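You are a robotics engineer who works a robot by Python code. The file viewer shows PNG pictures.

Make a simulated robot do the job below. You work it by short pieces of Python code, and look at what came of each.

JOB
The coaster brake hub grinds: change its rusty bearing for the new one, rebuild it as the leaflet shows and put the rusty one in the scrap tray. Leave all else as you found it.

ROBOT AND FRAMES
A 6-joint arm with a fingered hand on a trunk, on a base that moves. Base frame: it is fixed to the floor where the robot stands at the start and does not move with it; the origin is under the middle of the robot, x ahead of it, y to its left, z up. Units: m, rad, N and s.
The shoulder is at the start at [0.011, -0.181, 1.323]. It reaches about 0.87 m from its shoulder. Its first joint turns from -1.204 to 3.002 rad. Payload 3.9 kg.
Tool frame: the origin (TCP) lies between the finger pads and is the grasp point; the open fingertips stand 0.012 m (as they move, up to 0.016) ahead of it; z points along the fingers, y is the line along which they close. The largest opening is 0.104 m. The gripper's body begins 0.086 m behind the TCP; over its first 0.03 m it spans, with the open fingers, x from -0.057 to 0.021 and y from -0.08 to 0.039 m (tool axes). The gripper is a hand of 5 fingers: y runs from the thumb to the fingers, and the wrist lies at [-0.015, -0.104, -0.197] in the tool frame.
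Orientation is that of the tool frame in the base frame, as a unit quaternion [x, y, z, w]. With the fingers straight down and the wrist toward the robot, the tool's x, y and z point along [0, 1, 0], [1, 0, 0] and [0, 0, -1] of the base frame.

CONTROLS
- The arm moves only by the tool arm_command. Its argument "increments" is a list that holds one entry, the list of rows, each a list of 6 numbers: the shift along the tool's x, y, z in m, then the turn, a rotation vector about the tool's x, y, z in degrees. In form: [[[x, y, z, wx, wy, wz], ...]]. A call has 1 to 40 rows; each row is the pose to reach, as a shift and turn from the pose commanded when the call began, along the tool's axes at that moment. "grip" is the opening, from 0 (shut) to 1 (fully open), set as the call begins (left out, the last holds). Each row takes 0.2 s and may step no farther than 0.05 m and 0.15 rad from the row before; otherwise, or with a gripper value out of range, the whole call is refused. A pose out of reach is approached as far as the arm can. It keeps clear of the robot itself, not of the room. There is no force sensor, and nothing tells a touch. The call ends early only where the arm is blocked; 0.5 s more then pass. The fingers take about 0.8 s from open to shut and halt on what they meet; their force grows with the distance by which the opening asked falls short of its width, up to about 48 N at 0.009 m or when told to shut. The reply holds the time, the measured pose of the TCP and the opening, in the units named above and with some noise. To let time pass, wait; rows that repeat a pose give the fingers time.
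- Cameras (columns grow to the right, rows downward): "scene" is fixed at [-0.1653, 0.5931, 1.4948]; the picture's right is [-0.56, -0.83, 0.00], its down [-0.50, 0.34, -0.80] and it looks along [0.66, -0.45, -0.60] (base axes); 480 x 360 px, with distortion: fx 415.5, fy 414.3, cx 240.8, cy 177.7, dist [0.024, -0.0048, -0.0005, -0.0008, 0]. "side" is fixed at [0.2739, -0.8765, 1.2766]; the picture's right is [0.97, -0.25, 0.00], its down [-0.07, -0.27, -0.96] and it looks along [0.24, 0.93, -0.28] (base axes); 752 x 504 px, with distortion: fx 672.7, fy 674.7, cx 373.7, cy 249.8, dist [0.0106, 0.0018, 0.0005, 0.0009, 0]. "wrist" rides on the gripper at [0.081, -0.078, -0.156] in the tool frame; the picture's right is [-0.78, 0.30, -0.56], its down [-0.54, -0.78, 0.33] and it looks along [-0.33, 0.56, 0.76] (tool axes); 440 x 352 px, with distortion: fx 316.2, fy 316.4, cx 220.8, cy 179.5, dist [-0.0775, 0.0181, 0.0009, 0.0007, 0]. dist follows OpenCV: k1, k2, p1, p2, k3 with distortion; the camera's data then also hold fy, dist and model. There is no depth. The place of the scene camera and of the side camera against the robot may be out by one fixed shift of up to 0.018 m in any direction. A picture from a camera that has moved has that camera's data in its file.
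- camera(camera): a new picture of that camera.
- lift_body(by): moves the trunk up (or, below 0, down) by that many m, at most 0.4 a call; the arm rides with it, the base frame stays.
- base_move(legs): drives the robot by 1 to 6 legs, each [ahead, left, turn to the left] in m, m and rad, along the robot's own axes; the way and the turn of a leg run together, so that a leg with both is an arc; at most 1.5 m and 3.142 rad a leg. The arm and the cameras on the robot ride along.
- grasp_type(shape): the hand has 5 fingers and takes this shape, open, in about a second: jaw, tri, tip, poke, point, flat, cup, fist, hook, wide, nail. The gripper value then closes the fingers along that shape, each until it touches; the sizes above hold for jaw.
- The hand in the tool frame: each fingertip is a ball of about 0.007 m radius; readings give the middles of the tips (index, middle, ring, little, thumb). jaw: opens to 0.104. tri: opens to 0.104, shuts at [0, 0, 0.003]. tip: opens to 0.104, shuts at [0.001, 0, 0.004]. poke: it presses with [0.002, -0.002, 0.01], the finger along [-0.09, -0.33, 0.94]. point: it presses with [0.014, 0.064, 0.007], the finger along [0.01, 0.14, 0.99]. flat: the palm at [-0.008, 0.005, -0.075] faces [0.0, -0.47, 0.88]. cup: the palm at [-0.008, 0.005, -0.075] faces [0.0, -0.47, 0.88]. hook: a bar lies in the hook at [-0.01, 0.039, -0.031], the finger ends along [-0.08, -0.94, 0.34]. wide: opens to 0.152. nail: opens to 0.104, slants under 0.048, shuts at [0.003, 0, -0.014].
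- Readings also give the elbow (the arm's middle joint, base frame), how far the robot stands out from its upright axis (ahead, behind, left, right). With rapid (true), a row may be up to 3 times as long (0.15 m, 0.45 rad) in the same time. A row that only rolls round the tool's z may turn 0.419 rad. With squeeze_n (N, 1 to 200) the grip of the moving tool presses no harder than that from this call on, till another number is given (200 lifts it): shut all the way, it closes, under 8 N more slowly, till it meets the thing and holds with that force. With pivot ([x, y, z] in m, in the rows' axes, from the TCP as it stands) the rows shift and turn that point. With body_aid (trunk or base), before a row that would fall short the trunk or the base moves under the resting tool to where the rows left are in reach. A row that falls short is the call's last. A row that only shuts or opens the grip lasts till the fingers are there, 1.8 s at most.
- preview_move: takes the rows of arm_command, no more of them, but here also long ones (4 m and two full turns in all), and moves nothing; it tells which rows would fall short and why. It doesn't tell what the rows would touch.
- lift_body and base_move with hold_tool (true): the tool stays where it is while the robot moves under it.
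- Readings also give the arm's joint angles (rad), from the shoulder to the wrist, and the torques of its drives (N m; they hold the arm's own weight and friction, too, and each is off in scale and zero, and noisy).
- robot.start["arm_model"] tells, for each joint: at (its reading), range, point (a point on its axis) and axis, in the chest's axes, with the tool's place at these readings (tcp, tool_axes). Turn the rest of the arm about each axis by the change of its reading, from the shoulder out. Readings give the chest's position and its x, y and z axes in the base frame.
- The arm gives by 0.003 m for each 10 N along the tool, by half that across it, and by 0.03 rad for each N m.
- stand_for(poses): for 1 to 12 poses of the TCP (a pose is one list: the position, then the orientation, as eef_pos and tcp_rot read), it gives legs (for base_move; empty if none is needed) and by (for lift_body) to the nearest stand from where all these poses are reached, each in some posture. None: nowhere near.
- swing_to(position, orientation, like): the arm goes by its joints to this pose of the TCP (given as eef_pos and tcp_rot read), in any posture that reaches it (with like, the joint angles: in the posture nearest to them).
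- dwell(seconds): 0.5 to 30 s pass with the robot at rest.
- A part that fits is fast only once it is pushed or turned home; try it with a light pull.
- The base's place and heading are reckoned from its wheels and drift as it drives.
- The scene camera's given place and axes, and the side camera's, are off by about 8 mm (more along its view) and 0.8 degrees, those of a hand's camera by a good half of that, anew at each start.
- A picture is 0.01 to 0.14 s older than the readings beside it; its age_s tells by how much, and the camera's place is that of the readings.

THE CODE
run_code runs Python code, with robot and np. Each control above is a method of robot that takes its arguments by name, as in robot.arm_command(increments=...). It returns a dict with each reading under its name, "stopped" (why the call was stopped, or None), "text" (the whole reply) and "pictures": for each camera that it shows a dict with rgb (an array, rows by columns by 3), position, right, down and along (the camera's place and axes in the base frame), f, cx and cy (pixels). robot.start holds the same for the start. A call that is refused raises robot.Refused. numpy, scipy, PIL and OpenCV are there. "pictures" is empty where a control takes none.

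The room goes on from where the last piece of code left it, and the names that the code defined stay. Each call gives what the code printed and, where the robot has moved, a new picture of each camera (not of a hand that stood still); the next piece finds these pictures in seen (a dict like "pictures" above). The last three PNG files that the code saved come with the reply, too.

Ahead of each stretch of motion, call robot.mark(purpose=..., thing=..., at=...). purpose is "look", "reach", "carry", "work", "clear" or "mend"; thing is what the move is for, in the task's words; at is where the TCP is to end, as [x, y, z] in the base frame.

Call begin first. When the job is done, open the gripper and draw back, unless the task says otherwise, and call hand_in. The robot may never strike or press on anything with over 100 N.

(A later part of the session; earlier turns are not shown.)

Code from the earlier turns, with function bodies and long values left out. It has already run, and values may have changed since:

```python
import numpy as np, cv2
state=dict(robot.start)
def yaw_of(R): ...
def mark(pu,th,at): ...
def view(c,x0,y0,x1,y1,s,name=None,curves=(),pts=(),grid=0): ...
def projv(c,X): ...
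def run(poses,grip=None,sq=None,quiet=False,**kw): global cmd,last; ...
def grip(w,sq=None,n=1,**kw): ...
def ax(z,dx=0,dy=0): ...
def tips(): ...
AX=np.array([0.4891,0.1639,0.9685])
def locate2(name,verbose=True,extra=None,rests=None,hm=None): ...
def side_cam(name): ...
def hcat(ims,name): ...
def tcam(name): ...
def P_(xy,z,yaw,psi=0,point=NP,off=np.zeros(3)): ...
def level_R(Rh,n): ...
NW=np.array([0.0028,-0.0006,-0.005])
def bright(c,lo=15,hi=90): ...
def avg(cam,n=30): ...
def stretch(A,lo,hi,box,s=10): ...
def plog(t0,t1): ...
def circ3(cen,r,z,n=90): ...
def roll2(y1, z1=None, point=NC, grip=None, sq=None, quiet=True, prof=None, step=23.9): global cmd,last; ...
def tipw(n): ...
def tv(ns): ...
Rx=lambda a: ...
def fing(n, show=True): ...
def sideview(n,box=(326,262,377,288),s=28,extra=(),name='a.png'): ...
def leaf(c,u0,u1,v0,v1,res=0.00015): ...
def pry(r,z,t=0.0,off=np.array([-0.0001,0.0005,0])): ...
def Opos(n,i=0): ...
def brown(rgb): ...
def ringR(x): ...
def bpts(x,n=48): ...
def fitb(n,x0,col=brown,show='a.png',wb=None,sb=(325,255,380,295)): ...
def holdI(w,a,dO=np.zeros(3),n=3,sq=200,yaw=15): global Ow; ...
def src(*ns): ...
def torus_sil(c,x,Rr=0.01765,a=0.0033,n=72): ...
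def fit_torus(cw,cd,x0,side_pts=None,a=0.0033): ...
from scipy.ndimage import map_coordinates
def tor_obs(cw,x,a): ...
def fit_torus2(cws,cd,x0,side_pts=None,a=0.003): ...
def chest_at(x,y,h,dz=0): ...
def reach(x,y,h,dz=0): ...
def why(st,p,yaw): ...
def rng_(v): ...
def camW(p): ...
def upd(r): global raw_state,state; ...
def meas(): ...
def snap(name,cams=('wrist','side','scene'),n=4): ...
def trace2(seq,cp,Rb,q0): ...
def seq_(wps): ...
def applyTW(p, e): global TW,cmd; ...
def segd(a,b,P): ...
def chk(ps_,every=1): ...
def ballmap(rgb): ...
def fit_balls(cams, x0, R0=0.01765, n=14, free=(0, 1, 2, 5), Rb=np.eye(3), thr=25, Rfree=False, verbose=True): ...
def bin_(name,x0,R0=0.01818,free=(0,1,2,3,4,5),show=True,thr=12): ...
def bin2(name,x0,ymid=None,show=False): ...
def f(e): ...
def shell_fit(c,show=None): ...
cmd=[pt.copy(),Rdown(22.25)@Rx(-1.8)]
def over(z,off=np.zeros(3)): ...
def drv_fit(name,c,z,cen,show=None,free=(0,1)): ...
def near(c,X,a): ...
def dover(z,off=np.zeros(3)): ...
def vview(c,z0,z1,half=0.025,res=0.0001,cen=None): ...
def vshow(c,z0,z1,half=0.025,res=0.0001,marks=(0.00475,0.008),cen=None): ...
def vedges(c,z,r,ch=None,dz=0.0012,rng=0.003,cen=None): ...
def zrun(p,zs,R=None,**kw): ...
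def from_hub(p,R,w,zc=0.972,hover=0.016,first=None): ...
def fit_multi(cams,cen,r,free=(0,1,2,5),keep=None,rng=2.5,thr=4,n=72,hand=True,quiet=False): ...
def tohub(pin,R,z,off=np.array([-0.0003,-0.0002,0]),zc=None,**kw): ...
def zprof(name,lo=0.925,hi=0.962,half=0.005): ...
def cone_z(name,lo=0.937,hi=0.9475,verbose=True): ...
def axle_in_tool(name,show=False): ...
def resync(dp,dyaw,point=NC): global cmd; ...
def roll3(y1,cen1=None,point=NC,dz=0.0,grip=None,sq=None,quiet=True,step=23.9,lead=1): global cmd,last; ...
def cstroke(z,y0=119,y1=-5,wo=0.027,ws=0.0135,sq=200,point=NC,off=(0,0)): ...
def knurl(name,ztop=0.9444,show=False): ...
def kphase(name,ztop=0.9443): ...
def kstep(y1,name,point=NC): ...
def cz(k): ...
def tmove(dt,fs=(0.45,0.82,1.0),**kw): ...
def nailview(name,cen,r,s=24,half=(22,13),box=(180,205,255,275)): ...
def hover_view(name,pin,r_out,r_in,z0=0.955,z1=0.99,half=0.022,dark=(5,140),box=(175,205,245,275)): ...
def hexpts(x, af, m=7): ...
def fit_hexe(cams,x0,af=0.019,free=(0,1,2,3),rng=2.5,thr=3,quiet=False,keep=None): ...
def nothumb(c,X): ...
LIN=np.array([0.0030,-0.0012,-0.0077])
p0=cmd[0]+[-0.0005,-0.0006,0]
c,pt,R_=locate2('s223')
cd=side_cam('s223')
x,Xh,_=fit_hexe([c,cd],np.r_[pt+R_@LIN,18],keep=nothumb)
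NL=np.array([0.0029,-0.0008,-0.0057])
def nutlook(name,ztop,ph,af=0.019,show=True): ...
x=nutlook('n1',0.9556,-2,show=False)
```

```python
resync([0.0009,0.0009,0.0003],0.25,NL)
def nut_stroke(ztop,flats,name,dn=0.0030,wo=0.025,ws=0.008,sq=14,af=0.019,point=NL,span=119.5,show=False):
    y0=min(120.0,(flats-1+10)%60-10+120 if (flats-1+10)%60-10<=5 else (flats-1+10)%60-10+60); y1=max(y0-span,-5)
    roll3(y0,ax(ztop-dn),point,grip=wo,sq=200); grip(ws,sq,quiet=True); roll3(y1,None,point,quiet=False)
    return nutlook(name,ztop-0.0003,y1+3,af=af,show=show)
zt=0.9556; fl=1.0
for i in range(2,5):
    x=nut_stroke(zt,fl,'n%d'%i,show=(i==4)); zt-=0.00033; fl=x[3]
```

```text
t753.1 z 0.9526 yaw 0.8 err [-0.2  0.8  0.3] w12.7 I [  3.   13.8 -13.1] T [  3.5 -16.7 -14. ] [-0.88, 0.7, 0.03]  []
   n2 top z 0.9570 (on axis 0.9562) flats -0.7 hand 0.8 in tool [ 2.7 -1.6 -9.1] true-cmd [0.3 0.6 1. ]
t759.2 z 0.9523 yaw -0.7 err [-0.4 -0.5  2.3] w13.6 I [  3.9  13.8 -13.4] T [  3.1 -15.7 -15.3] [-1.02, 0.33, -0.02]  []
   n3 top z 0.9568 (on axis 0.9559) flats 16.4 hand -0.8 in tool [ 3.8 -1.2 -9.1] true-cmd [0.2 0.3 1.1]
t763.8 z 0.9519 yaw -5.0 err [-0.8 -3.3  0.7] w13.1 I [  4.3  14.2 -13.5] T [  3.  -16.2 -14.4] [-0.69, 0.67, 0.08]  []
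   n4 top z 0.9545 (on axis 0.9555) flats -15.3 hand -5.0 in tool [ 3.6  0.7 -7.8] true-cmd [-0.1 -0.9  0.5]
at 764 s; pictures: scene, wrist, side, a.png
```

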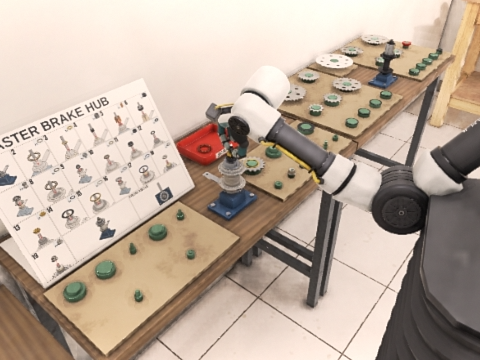

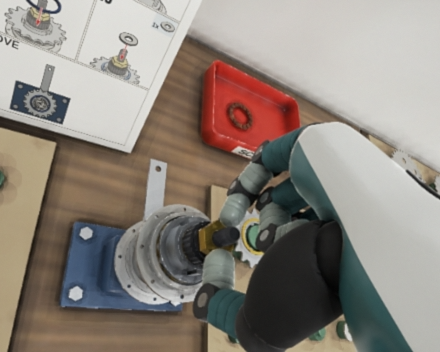

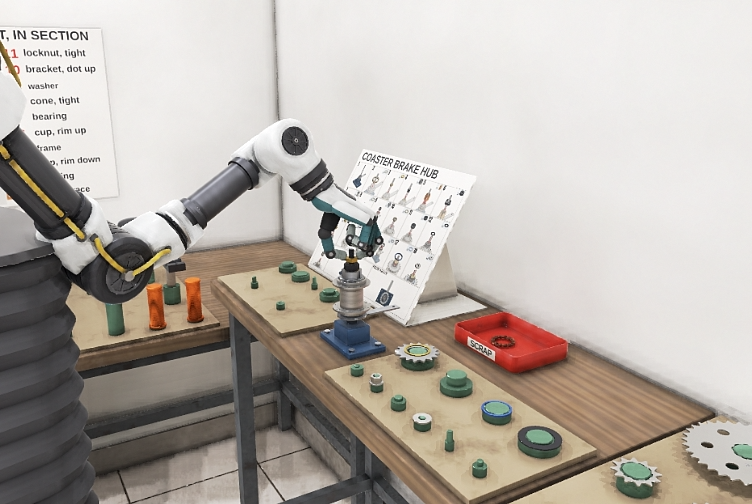

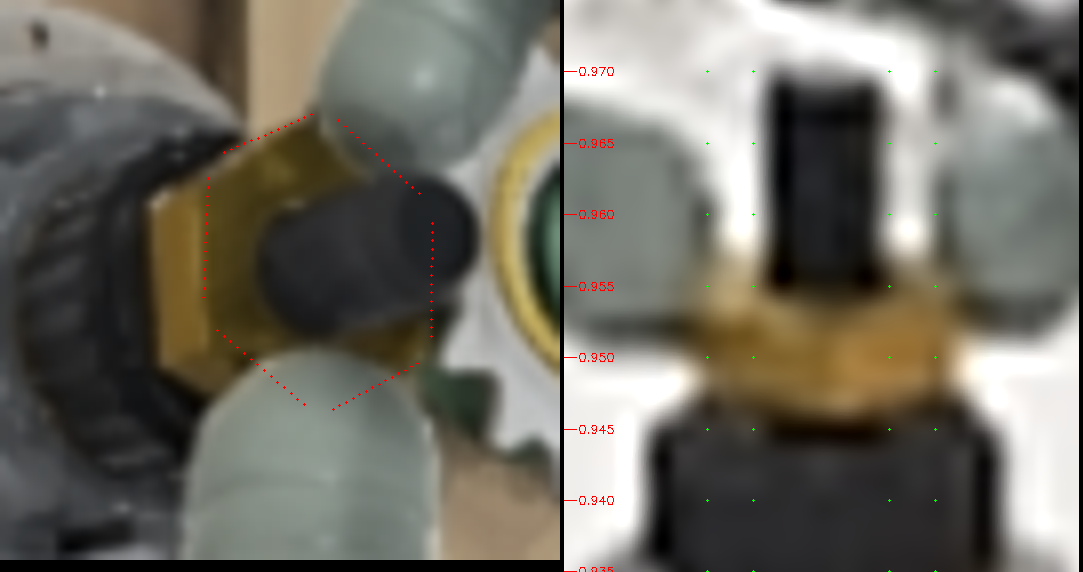

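```python
def nstroke2(ztop,y0,y1,dn=0.0030,wo=0.025,ws=0.008,sq=14,point=NL):
    roll3(y0,ax(ztop-dn),point,grip=wo,sq=200); grip(ws,sq,quiet=True); roll3(y1,None,point,quiet=False)
zt=0.9547
for i in range(5,12):
    nstroke2(zt,115.3,-4.3); zt-=0.00033; snap('n%d'%i,('wrist','side'),n=4)
    if state['gripper_width']>0.0155 or state['joint torques'][6]>0.17: print('load'); break
hcat([vshow(side_cam(k),0.935,0.975,half=0.016,res=0.00008) for k in ('n5','n8','n%d'%i,'s79')],'a.png')
hcat([view(tcam(k),185,205,250,270,7) for k in ('n5','n8','n%d'%i)],'b.png')
```

```text
t769.4 z 0.9517 yaw -4.3 err [ 0.4 -2.4  1.4] w12.5 I [  4.2  12.5 -12.9] T [  2.8 -16.1 -13.8] [-1.25, -0.24, -0.05]  []
t775.0 z 0.9514 yaw -3.8 err [-0.3 -0.7  1.1] w13.9 I [  3.2  14.2 -13.9] T [  2.7 -16.5 -15. ] [-1.27, 0.47, 0.0]  []
t780.7 z 0.9510 yaw -4.2 err [-1.2 -1.2  0.2] w13.4 I [  3.3  14.  -13.2] T [  3.  -16.2 -15.1] [-1.21, -0.05, -0.06]  []
t786.1 z 0.9507 yaw -4.4 err [ 0.1 -0.8 -0.9] w12.7 I [  3.8  14.1 -12.2] T [  4.3 -15.8 -14.5] [-1.58, -0.03, -0.09]  []
t791.7 z 0.9504 yaw -4.0 err [-1.3 -0.4  0.2] w13.7 I [  2.2  14.2 -12.6] T [  2.9 -15.9 -15.2] [-1.19, 0.62, 0.0]  []
t797.3 z 0.9500 yaw -4.0 err [0.6 0.6 0.5] w13.7 I [  3.5  13.6 -13.5] T [  2.4 -16.  -14.4] [-1.26, 0.49, 0.0]  []
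t802.9 z 0.9497 yaw -4.1 err [-0.5 -0.3 -0.6] w12.5 I [  3.9  13.7 -13.3] T [  3.2 -16.9 -14.8] [-1.44, -0.25, -0.07]  []
at 803 s; pictures: scene, wrist, side, a.png, b.png
```

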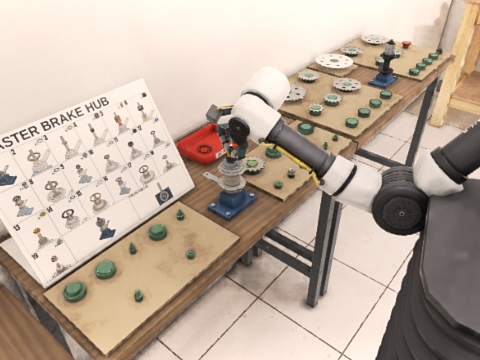

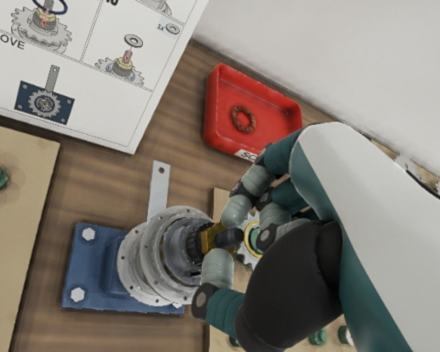

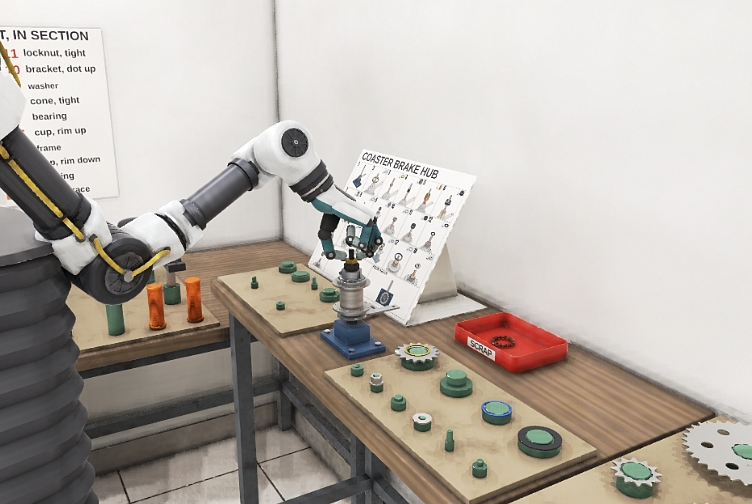

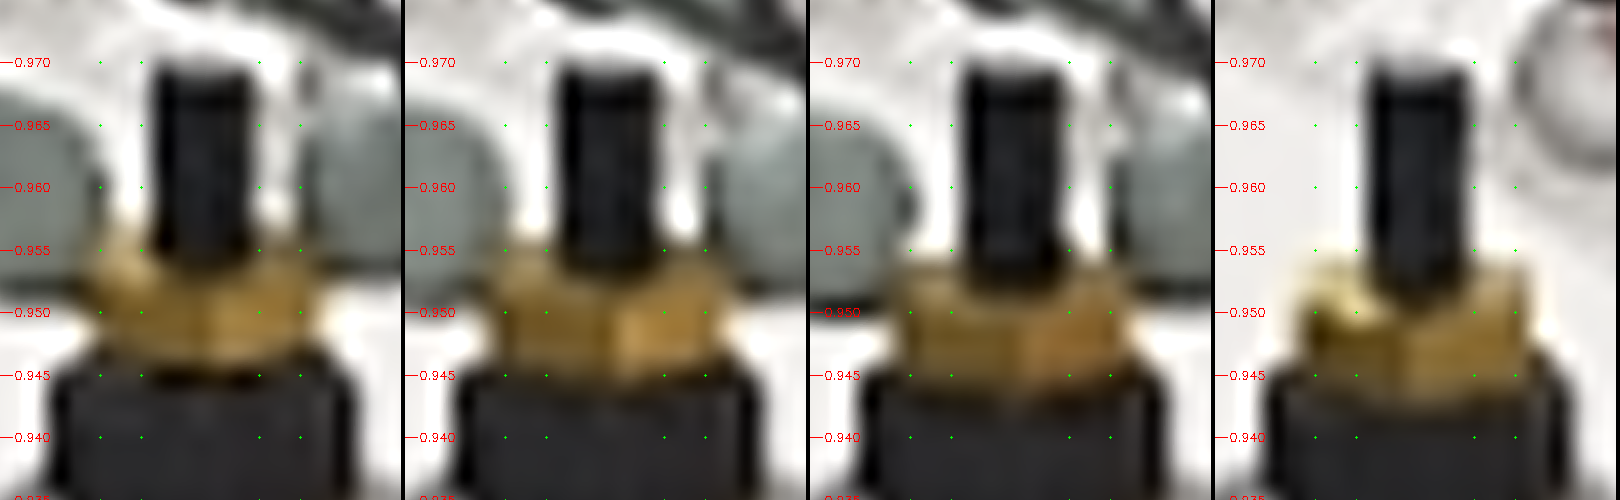

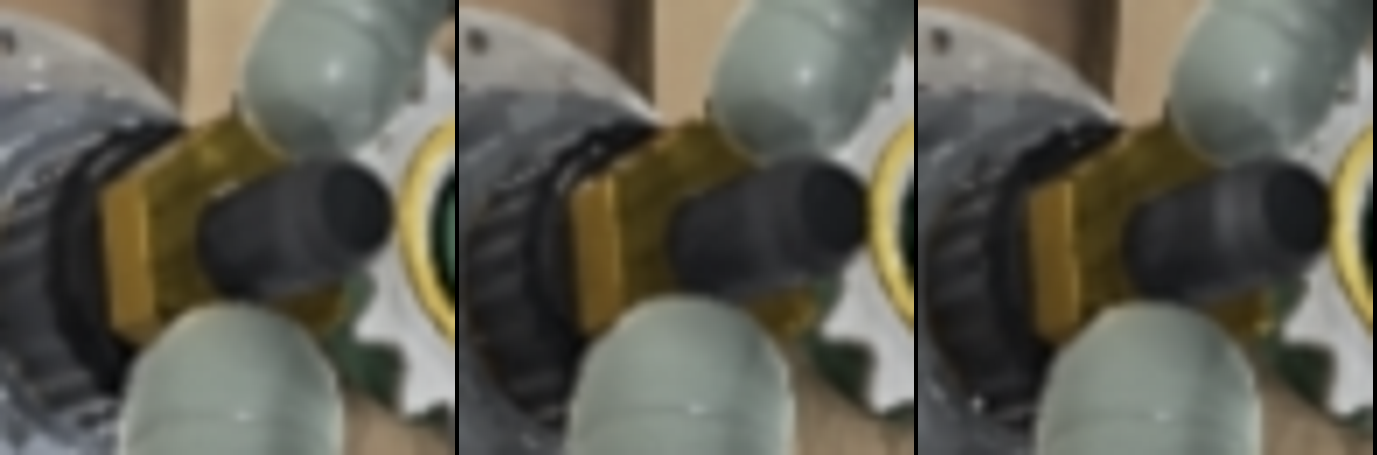

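```python
nstroke2(zt,115.3,-4.3); zt-=0.00033; snap('n12',('wrist','side'),n=4)
def hexphase(name,ztop,af=0.019,h=0.0055,show=False):
    # phase of the flats from the vertical corner edges and top edges on the camera's side; centre on the axle
    c,pt,R_=locate2(name,verbose=False); y=yaw_of(R_); g=c['rgb'].astype(np.float32); gs=cv2.GaussianBlur(g,(0,0),0.6); best=[]
    for ph in np.arange(y-30,y+30,1.0):
        bs=0
        for dz in (-0.0006,0,0.0006):
            X,Tn=hexpts(np.r_[ax(ztop+dz),ph],af,9); az=(np.degrees(np.arctan2(X[:,1]-AX[1],X[:,0]-AX[0]))-y)%360; m=(az>25)&(az<155)
            X=X[m];Tn=Tn[m]; X=np.vstack([X,X-[0,0,h]]); Tn=np.vstack([Tn,Tn]); uv=projv(c,X); t=projv(c,X+Tn*1e-4)-uv; t/=np.linalg.norm(t,axis=1)[:,None]; n=np.c_[-t[:,1],t[:,0]]
            s=lambda u:np.array([map_coordinates(gs[...,i],u.T[::-1],order=1) for i in range(3)]).T
            bs=max(bs,np.sqrt(np.linalg.norm(s(uv+n*0.7)-s(uv-n*0.7),axis=1)).mean())
        best.append((bs,ph))
    b=max(best); return round(b[1],1),round(y,1),round(b[0],2)
for k,z in (('n1',0.9557),('n2',0.9554),('n3',0.9551),('n4',0.9548),('n8',0.9535),('n11',0.9526),('n12',0.9522),('s79',0.9517),('s62',0.9517),('s59',0.9517)): print(k,hexphase(k,z))
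hcat([vshow(side_cam(k),0.935,0.975,half=0.016,res=0.00008) for k in ('n11','n12','s79')],'a.png')
```

```text
t808.5 z 0.9494 yaw -4.4 err [-0.7 -1.1  1.6] w12.9 I [  2.6  14.1 -12.9] T [  3.1 -16.5 -15.5] [-1.14, 0.51, 0.02]  []
n1 (np.float64(3.3), np.float64(-3.7), np.float32(6.37))
n2 (np.float64(1.8), np.float64(0.8), np.float32(6.54))
n3 (np.float64(-1.8), np.float64(-0.8), np.float32(6.19))
n4 (np.float64(-6.0), np.float64(-5.0), np.float32(6.25))
n8 (np.float64(-10.4), np.float64(-4.4), np.float32(6.25))
n11 (np.float64(-9.1), np.float64(-4.1), np.float32(5.94))
n12 (np.float64(-10.3), np.float64(-4.3), np.float32(5.65))
s79 (np.float64(42.2), np.float64(25.2), np.float32(5.46))
s62 (np.float64(-13.7), np.float64(15.3), np.float32(7.45))
s59 (np.float64(38.3), np.float64(20.3), np.float32(5.81))
at 809 s; pictures: scene, wrist, side, a.png
```

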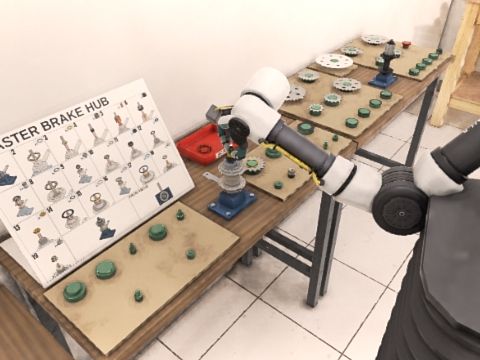

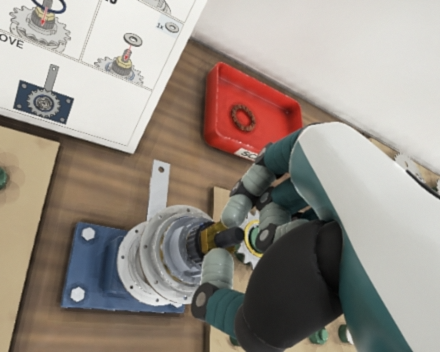

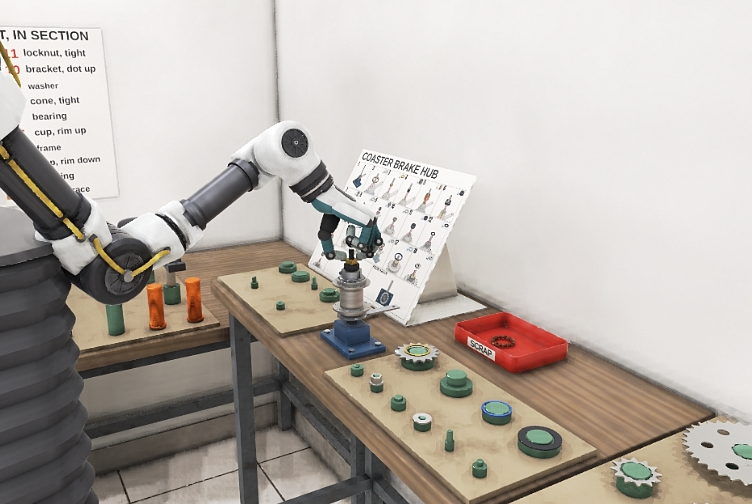

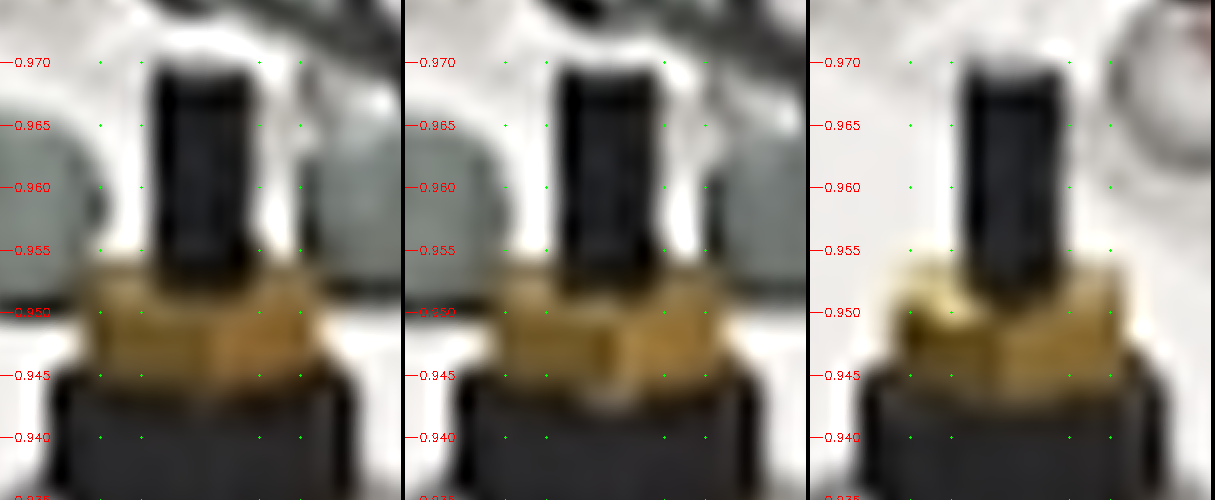

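```python
roll3(113,ax(0.9520-0.0032),NL,grip=0.025,sq=200); grip(0.007,22,quiet=True)
for y in (93,33,-5):
    roll3(y,None,NL,quiet=False); nm='n13_%d'%y; snap(nm,('wrist','side'),n=4); hp=hexphase(nm,0.9519); print('   ',hp)
    if hp[0]-hp[1]>7: break
hcat([view(tcam(nm),185,205,250,270,8),vshow(side_cam(nm),0.935,0.975,half=0.016,res=0.00008),vshow(side_cam('s79'),0.935,0.975,half=0.016,res=0.00008)],'a.png')
```

```text
t813.3 z 0.9488 yaw 93.3 err [-2.6 -0.   0.3] w11.4 I [  2.   13.  -12.8] T [  3.2 -15.6 -14.9] [-0.6, -0.01, 0.0]  []
    (np.float64(85.4), np.float64(93.4), np.float32(6.29))
t814.4 z 0.9488 yaw 33.0 err [ 0.2 -0.3  0.2] w11.3 I [  2.   13.  -12.8] T [  3.8 -16.3 -15.3] [-1.17, 0.34, -0.04]  []
    (np.float64(26.0), np.float64(33.0), np.float32(5.86))
t815.2 z 0.9488 yaw -4.8 err [ 0.2 -0.7  1.5] w11.5 I [  2.   13.  -12.8] T [  2.7 -15.6 -13.6] [-1.24, -0.07, -0.07]  []
    (np.float64(-9.7), np.float64(-4.7), np.float32(5.49))
at 815 s; pictures: scene, wrist, side, a.png
```

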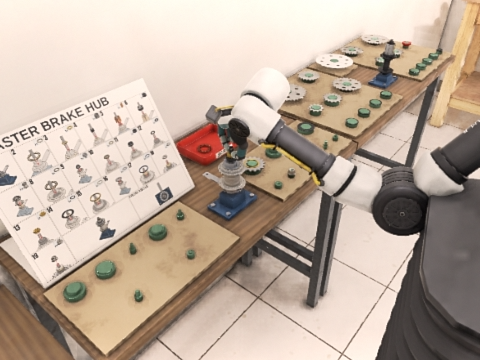

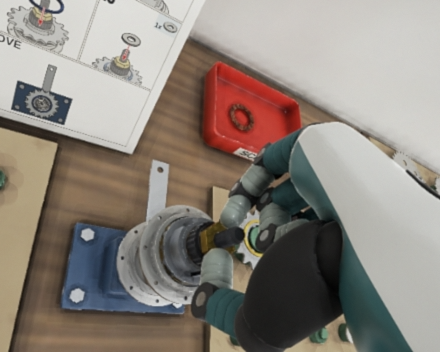

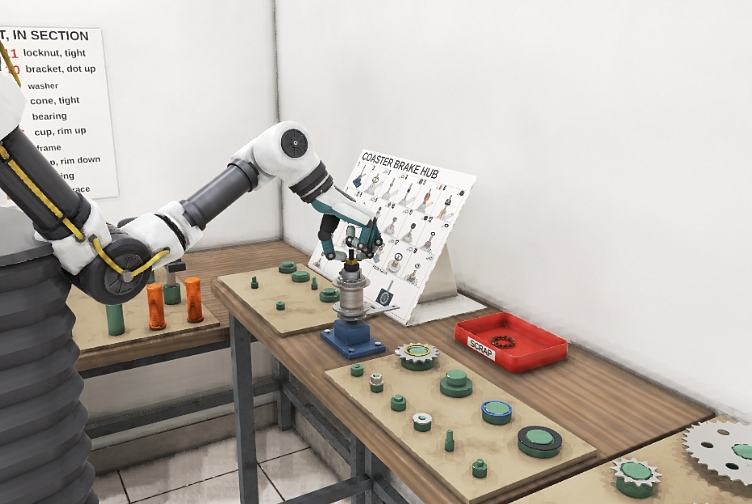

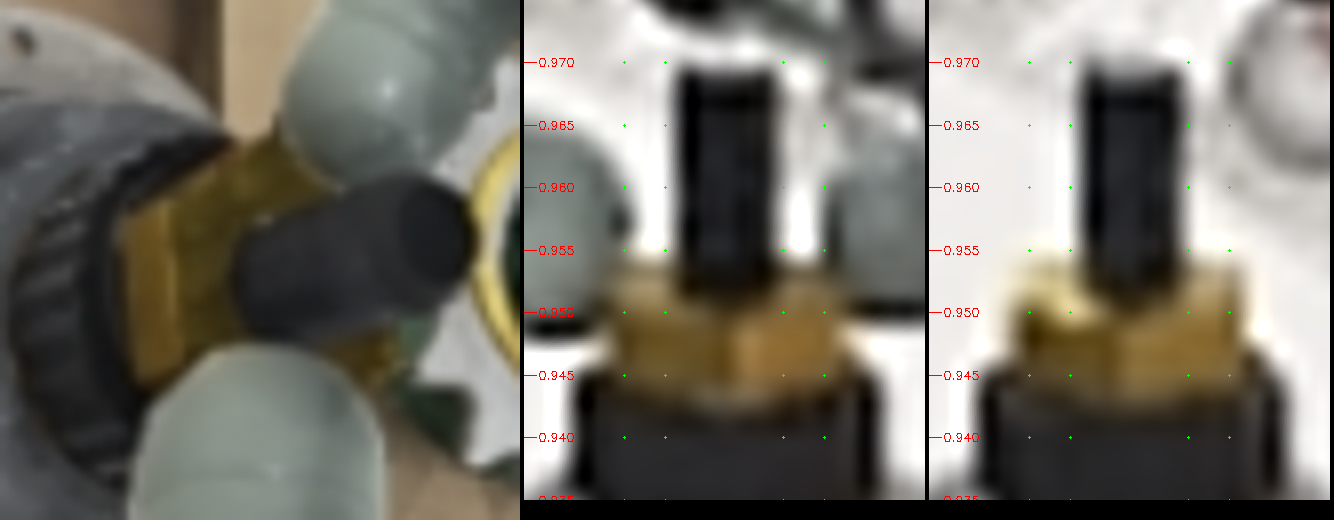

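```python
roll3(113,ax(0.9517-0.0032),NL,grip=0.025,sq=200); grip(0.007,22,quiet=True)
for y in (93,33,-5):
    roll3(y,None,NL,quiet=False); nm='n14_%d'%y; snap(nm,('wrist','side'),n=4); hp=hexphase(nm,0.9517); print('   ',hp)
    if hp[0]-hp[1]>4: break
hcat([view(tcam(nm),185,205,250,270,8),vshow(side_cam(nm),0.935,0.975,half=0.016,res=0.00008),vshow(side_cam('s79'),0.935,0.975,half=0.016,res=0.00008)],'a.png')
```

```text
t819.5 z 0.9485 yaw 93.1 err [-3.3  0.4  0.7] w12.2 I [  2.7  14.  -12.7] T [  1.4 -15.6 -15.1] [-0.89, 0.62, 0.01]  []
    (np.float64(96.1), np.float64(93.1), np.float32(5.35))
t820.6 z 0.9485 yaw 33.5 err [-5.7  7.2  0.4] w11.9 I [  3.4  12.4 -12.3] T [  3.6 -15.1 -15.1] [-3.52, 0.08, -0.29]  []
    (np.float64(22.5), np.float64(33.5), np.float32(4.58))
t821.5 z 0.9485 yaw -4.0 err [-2.8 10.9  2.9] w5.7 I [  4.2   9.8 -13.4] T [  3.5 -10.6 -16.7] [-4.7, -3.34, -0.46]  []
    (np.float64(9.0), np.float64(-4.0), np.float32(3.86))
at 822 s; pictures: scene, wrist, side, a.png
```

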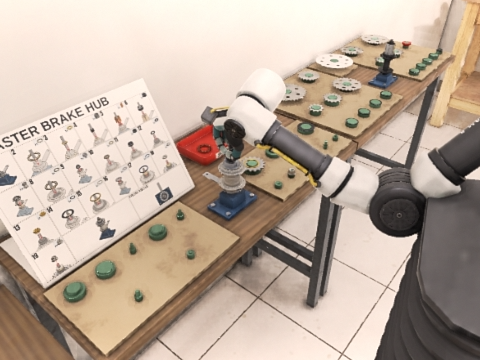

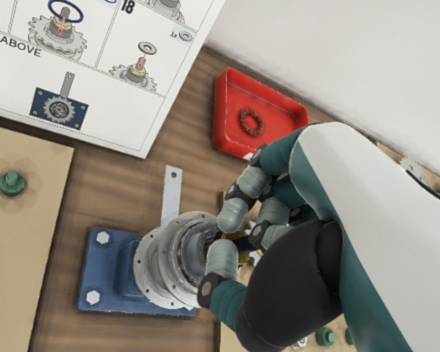

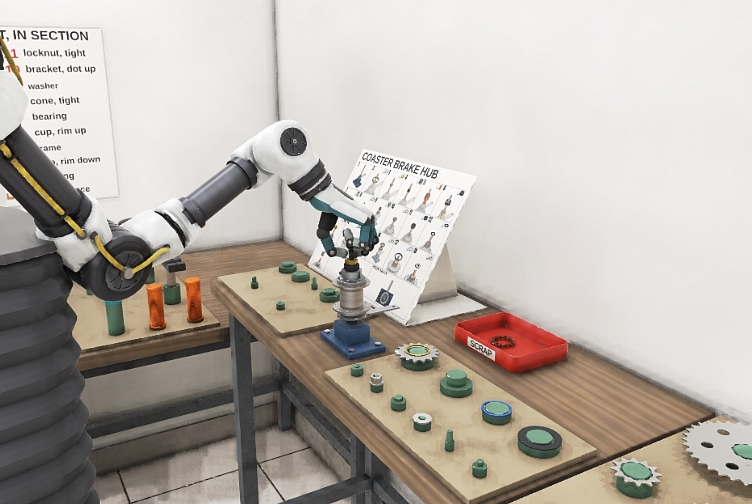

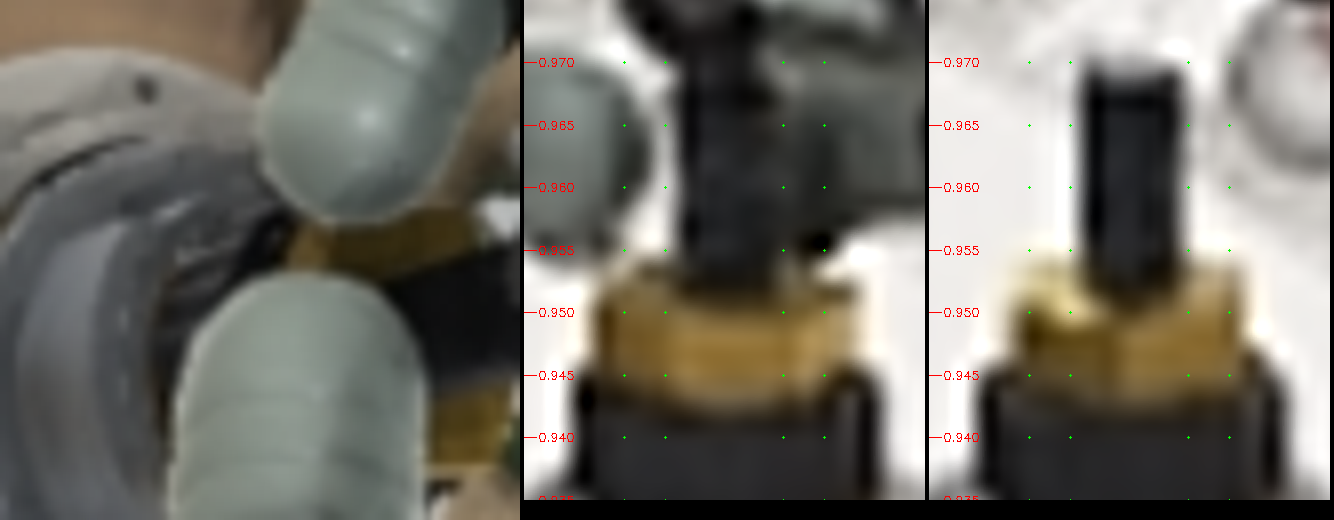

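```python
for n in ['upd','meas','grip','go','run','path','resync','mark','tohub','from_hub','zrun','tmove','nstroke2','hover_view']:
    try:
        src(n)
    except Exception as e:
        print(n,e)
print(cmd)
print(meas())
```

```text
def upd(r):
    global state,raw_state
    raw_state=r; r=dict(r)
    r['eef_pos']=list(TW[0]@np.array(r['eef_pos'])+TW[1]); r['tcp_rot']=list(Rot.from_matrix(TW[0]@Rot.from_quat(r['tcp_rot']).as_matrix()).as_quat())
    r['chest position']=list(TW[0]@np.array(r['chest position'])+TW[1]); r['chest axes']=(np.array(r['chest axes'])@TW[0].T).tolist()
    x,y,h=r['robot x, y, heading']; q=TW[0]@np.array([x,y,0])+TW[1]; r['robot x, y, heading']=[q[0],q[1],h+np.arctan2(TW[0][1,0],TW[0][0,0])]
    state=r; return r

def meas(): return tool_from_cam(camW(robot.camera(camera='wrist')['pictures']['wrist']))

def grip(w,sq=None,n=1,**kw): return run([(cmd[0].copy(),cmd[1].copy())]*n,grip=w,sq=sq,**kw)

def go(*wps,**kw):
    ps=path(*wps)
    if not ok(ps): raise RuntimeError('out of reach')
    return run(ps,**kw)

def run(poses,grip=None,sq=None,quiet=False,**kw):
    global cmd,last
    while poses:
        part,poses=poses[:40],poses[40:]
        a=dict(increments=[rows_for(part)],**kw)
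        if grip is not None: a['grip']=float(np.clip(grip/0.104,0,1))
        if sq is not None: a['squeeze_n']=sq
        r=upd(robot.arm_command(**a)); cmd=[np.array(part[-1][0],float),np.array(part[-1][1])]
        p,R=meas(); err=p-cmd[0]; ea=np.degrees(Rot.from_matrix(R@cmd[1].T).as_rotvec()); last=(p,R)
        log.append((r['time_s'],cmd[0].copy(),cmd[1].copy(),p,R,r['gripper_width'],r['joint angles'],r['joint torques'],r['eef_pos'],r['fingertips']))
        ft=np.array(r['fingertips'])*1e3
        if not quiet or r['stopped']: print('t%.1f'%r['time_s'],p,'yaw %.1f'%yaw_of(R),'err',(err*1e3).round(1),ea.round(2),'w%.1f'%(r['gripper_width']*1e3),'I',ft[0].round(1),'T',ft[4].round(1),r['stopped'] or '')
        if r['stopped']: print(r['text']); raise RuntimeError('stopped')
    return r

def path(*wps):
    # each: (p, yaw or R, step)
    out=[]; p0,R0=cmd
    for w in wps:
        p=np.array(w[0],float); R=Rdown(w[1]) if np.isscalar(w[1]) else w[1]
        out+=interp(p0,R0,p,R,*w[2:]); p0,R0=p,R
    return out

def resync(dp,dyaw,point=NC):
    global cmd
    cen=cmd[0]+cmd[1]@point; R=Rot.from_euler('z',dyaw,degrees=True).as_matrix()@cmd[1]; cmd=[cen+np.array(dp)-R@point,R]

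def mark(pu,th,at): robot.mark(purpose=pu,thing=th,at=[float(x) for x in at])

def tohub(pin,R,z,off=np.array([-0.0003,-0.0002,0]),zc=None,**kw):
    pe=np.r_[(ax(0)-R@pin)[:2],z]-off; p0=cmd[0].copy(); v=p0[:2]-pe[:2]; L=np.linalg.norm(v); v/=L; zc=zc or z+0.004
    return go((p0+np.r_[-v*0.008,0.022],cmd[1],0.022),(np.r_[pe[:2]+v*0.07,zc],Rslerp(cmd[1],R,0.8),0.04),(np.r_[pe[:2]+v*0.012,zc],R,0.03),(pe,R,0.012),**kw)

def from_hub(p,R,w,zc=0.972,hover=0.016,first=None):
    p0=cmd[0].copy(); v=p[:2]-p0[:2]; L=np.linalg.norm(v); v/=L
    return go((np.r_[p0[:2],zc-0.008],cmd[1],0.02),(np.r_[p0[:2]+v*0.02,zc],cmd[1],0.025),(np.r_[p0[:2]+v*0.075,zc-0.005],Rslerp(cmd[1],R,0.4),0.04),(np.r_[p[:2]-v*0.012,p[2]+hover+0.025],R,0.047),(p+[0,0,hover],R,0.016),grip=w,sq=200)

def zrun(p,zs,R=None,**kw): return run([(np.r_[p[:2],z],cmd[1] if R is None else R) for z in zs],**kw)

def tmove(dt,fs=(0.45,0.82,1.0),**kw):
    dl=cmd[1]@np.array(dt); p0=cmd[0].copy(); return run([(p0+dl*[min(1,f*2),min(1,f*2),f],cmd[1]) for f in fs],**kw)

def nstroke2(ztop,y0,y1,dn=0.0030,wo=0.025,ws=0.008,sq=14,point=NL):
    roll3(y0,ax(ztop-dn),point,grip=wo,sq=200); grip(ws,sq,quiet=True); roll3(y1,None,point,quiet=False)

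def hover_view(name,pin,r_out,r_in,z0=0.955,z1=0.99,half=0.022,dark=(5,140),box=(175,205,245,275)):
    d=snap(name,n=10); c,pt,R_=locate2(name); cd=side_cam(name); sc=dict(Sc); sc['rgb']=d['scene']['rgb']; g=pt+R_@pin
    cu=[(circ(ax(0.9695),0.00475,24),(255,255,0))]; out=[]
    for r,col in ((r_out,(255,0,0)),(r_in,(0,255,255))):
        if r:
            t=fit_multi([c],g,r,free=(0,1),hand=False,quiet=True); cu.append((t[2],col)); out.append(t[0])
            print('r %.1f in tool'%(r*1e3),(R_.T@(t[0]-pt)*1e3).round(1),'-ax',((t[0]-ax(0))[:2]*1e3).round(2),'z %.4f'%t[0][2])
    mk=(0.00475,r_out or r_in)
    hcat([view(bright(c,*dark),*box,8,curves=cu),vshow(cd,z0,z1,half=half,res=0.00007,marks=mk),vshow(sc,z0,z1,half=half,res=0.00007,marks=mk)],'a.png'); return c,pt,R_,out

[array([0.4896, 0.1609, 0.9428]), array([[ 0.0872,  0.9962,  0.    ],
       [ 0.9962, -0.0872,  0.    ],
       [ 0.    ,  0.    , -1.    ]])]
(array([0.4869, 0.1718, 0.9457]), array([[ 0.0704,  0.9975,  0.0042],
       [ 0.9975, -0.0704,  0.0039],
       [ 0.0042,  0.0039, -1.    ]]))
at 822 s; pictures: none, as the robot has not moved
```

```python
mark('mend','locknut',(0.4885,0.166,0.975))
run([(np.array([0.4885,0.167,0.9445]),cmd[1]),(np.array([0.4885,0.167,0.9445]),cmd[1]),(np.array([0.4885,0.167,0.9455]),cmd[1])],grip=0.034,sq=200)
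print(np.round(state['joint torques'],2))
d=snap('s400',n=6)
cd=side_cam('s400')
hcat([vshow(cd,0.915,0.975,half=0.035,res=0.0001,marks=(0.0095,0.011)), bright(d['wrist'],5,160)['rgb']],'a.png')
```

```text
t823.2 [0.4883 0.163  0.945 ] yaw -4.7 err [-0.2 -4.  -0.5] [-0.09 -0.13  0.31] w34.1 I [  2.   24.  -14.1] T [  1.6 -25.2 -15.1] 
[18.14 -3.   -0.1   5.11 -0.62  0.65  0.03]
at 823 s; pictures: scene, wrist, side, a.png
```

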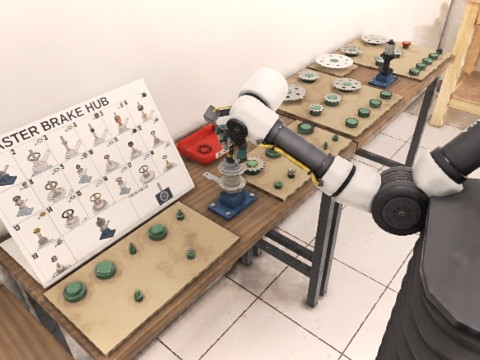

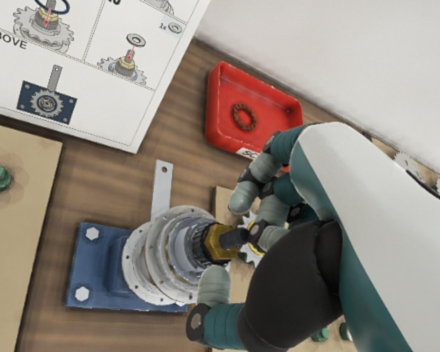

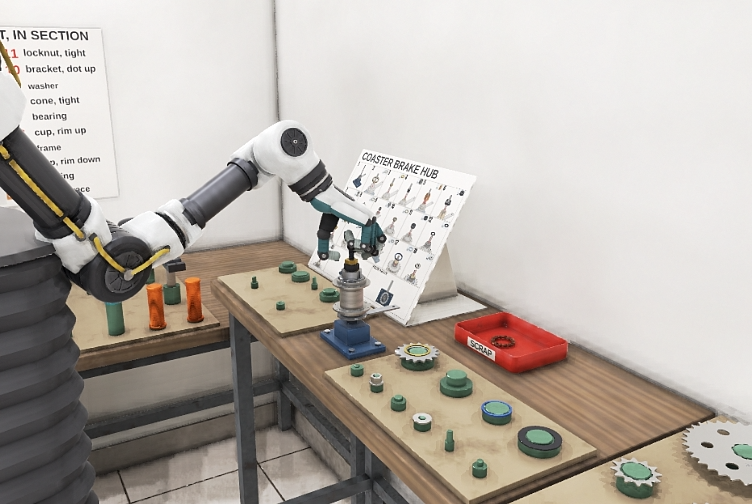

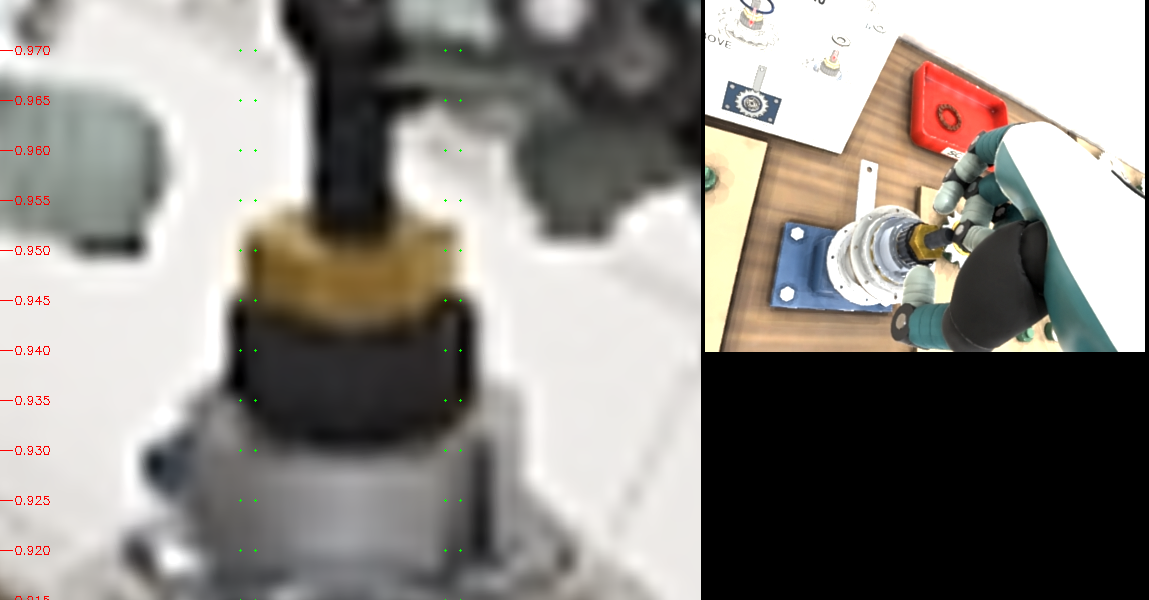

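```python
plog(808,824)
print(np.round(np.array(state['fingertips'])*1e3,1))
c,pt,R_=locate2('s400'); print(pt,yaw_of(R_), meas()[0])
print('axle top in tool',(R_.T@(ax(0.9695)-pt)*1e3).round(1))
view(bright(c,5,160),170,170,310,310,6,'a.png') if False else None
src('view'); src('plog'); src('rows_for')
```

```text
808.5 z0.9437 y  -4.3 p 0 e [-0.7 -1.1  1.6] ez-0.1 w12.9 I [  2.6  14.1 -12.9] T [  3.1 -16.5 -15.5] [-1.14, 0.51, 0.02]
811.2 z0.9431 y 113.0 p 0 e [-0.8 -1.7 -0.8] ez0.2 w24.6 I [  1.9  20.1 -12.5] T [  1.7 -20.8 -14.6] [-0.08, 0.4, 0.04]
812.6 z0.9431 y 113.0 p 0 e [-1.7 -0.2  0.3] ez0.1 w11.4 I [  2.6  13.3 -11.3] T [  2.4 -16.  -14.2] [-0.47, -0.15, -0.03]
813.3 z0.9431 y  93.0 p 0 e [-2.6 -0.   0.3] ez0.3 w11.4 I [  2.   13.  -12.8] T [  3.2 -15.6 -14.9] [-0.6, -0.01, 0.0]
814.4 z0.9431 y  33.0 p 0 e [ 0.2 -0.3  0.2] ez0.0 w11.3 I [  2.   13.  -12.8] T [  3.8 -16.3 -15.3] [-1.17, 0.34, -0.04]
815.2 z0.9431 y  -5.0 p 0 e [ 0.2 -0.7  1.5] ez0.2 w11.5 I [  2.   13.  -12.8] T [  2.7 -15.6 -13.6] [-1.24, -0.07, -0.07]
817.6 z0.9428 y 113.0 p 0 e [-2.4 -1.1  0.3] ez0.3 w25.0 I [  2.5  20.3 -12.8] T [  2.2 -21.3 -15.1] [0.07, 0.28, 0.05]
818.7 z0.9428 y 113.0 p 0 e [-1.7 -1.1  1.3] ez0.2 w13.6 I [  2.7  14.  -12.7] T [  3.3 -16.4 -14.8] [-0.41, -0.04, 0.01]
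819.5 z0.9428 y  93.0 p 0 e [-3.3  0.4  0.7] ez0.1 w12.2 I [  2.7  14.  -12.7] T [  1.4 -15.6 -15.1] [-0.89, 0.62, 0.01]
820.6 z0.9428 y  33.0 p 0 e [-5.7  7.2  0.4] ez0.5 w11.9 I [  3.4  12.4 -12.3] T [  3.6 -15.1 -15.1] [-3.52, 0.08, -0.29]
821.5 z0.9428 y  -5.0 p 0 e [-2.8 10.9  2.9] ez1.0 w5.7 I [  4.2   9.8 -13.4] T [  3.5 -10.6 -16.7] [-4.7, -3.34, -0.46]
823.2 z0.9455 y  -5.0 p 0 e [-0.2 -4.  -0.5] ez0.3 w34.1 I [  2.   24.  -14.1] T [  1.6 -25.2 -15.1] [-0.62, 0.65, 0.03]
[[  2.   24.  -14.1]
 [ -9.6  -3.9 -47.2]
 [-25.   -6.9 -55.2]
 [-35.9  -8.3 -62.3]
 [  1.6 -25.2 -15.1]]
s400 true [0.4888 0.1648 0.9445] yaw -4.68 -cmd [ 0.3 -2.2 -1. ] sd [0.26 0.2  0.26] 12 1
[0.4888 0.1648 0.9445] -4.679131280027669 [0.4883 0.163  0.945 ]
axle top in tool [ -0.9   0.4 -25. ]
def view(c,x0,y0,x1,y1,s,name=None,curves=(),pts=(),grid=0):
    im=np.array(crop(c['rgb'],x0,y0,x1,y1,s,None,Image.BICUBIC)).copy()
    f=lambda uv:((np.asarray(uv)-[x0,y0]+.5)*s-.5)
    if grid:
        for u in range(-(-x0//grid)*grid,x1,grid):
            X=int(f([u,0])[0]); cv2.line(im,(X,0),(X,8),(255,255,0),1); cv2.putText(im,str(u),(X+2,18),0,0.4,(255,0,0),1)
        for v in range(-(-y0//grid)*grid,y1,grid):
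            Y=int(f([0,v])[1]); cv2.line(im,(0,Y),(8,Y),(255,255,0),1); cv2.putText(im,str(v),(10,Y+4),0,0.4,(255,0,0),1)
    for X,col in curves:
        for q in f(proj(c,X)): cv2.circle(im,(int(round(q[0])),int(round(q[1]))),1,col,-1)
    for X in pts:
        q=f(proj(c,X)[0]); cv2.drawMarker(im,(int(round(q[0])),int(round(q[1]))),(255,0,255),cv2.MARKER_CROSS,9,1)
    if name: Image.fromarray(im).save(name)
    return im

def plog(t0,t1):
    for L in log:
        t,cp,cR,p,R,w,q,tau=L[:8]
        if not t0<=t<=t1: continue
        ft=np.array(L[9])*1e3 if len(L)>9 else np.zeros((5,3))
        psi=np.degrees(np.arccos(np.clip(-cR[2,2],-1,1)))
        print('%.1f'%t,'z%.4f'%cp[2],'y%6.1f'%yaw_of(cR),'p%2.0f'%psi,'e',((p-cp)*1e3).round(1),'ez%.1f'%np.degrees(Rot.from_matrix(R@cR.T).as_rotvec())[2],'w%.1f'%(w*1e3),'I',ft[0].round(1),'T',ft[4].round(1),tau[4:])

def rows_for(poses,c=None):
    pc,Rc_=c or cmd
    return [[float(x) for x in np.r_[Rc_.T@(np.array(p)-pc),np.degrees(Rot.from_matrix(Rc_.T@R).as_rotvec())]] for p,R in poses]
at 823 s; pictures: none, as the robot has not moved
```

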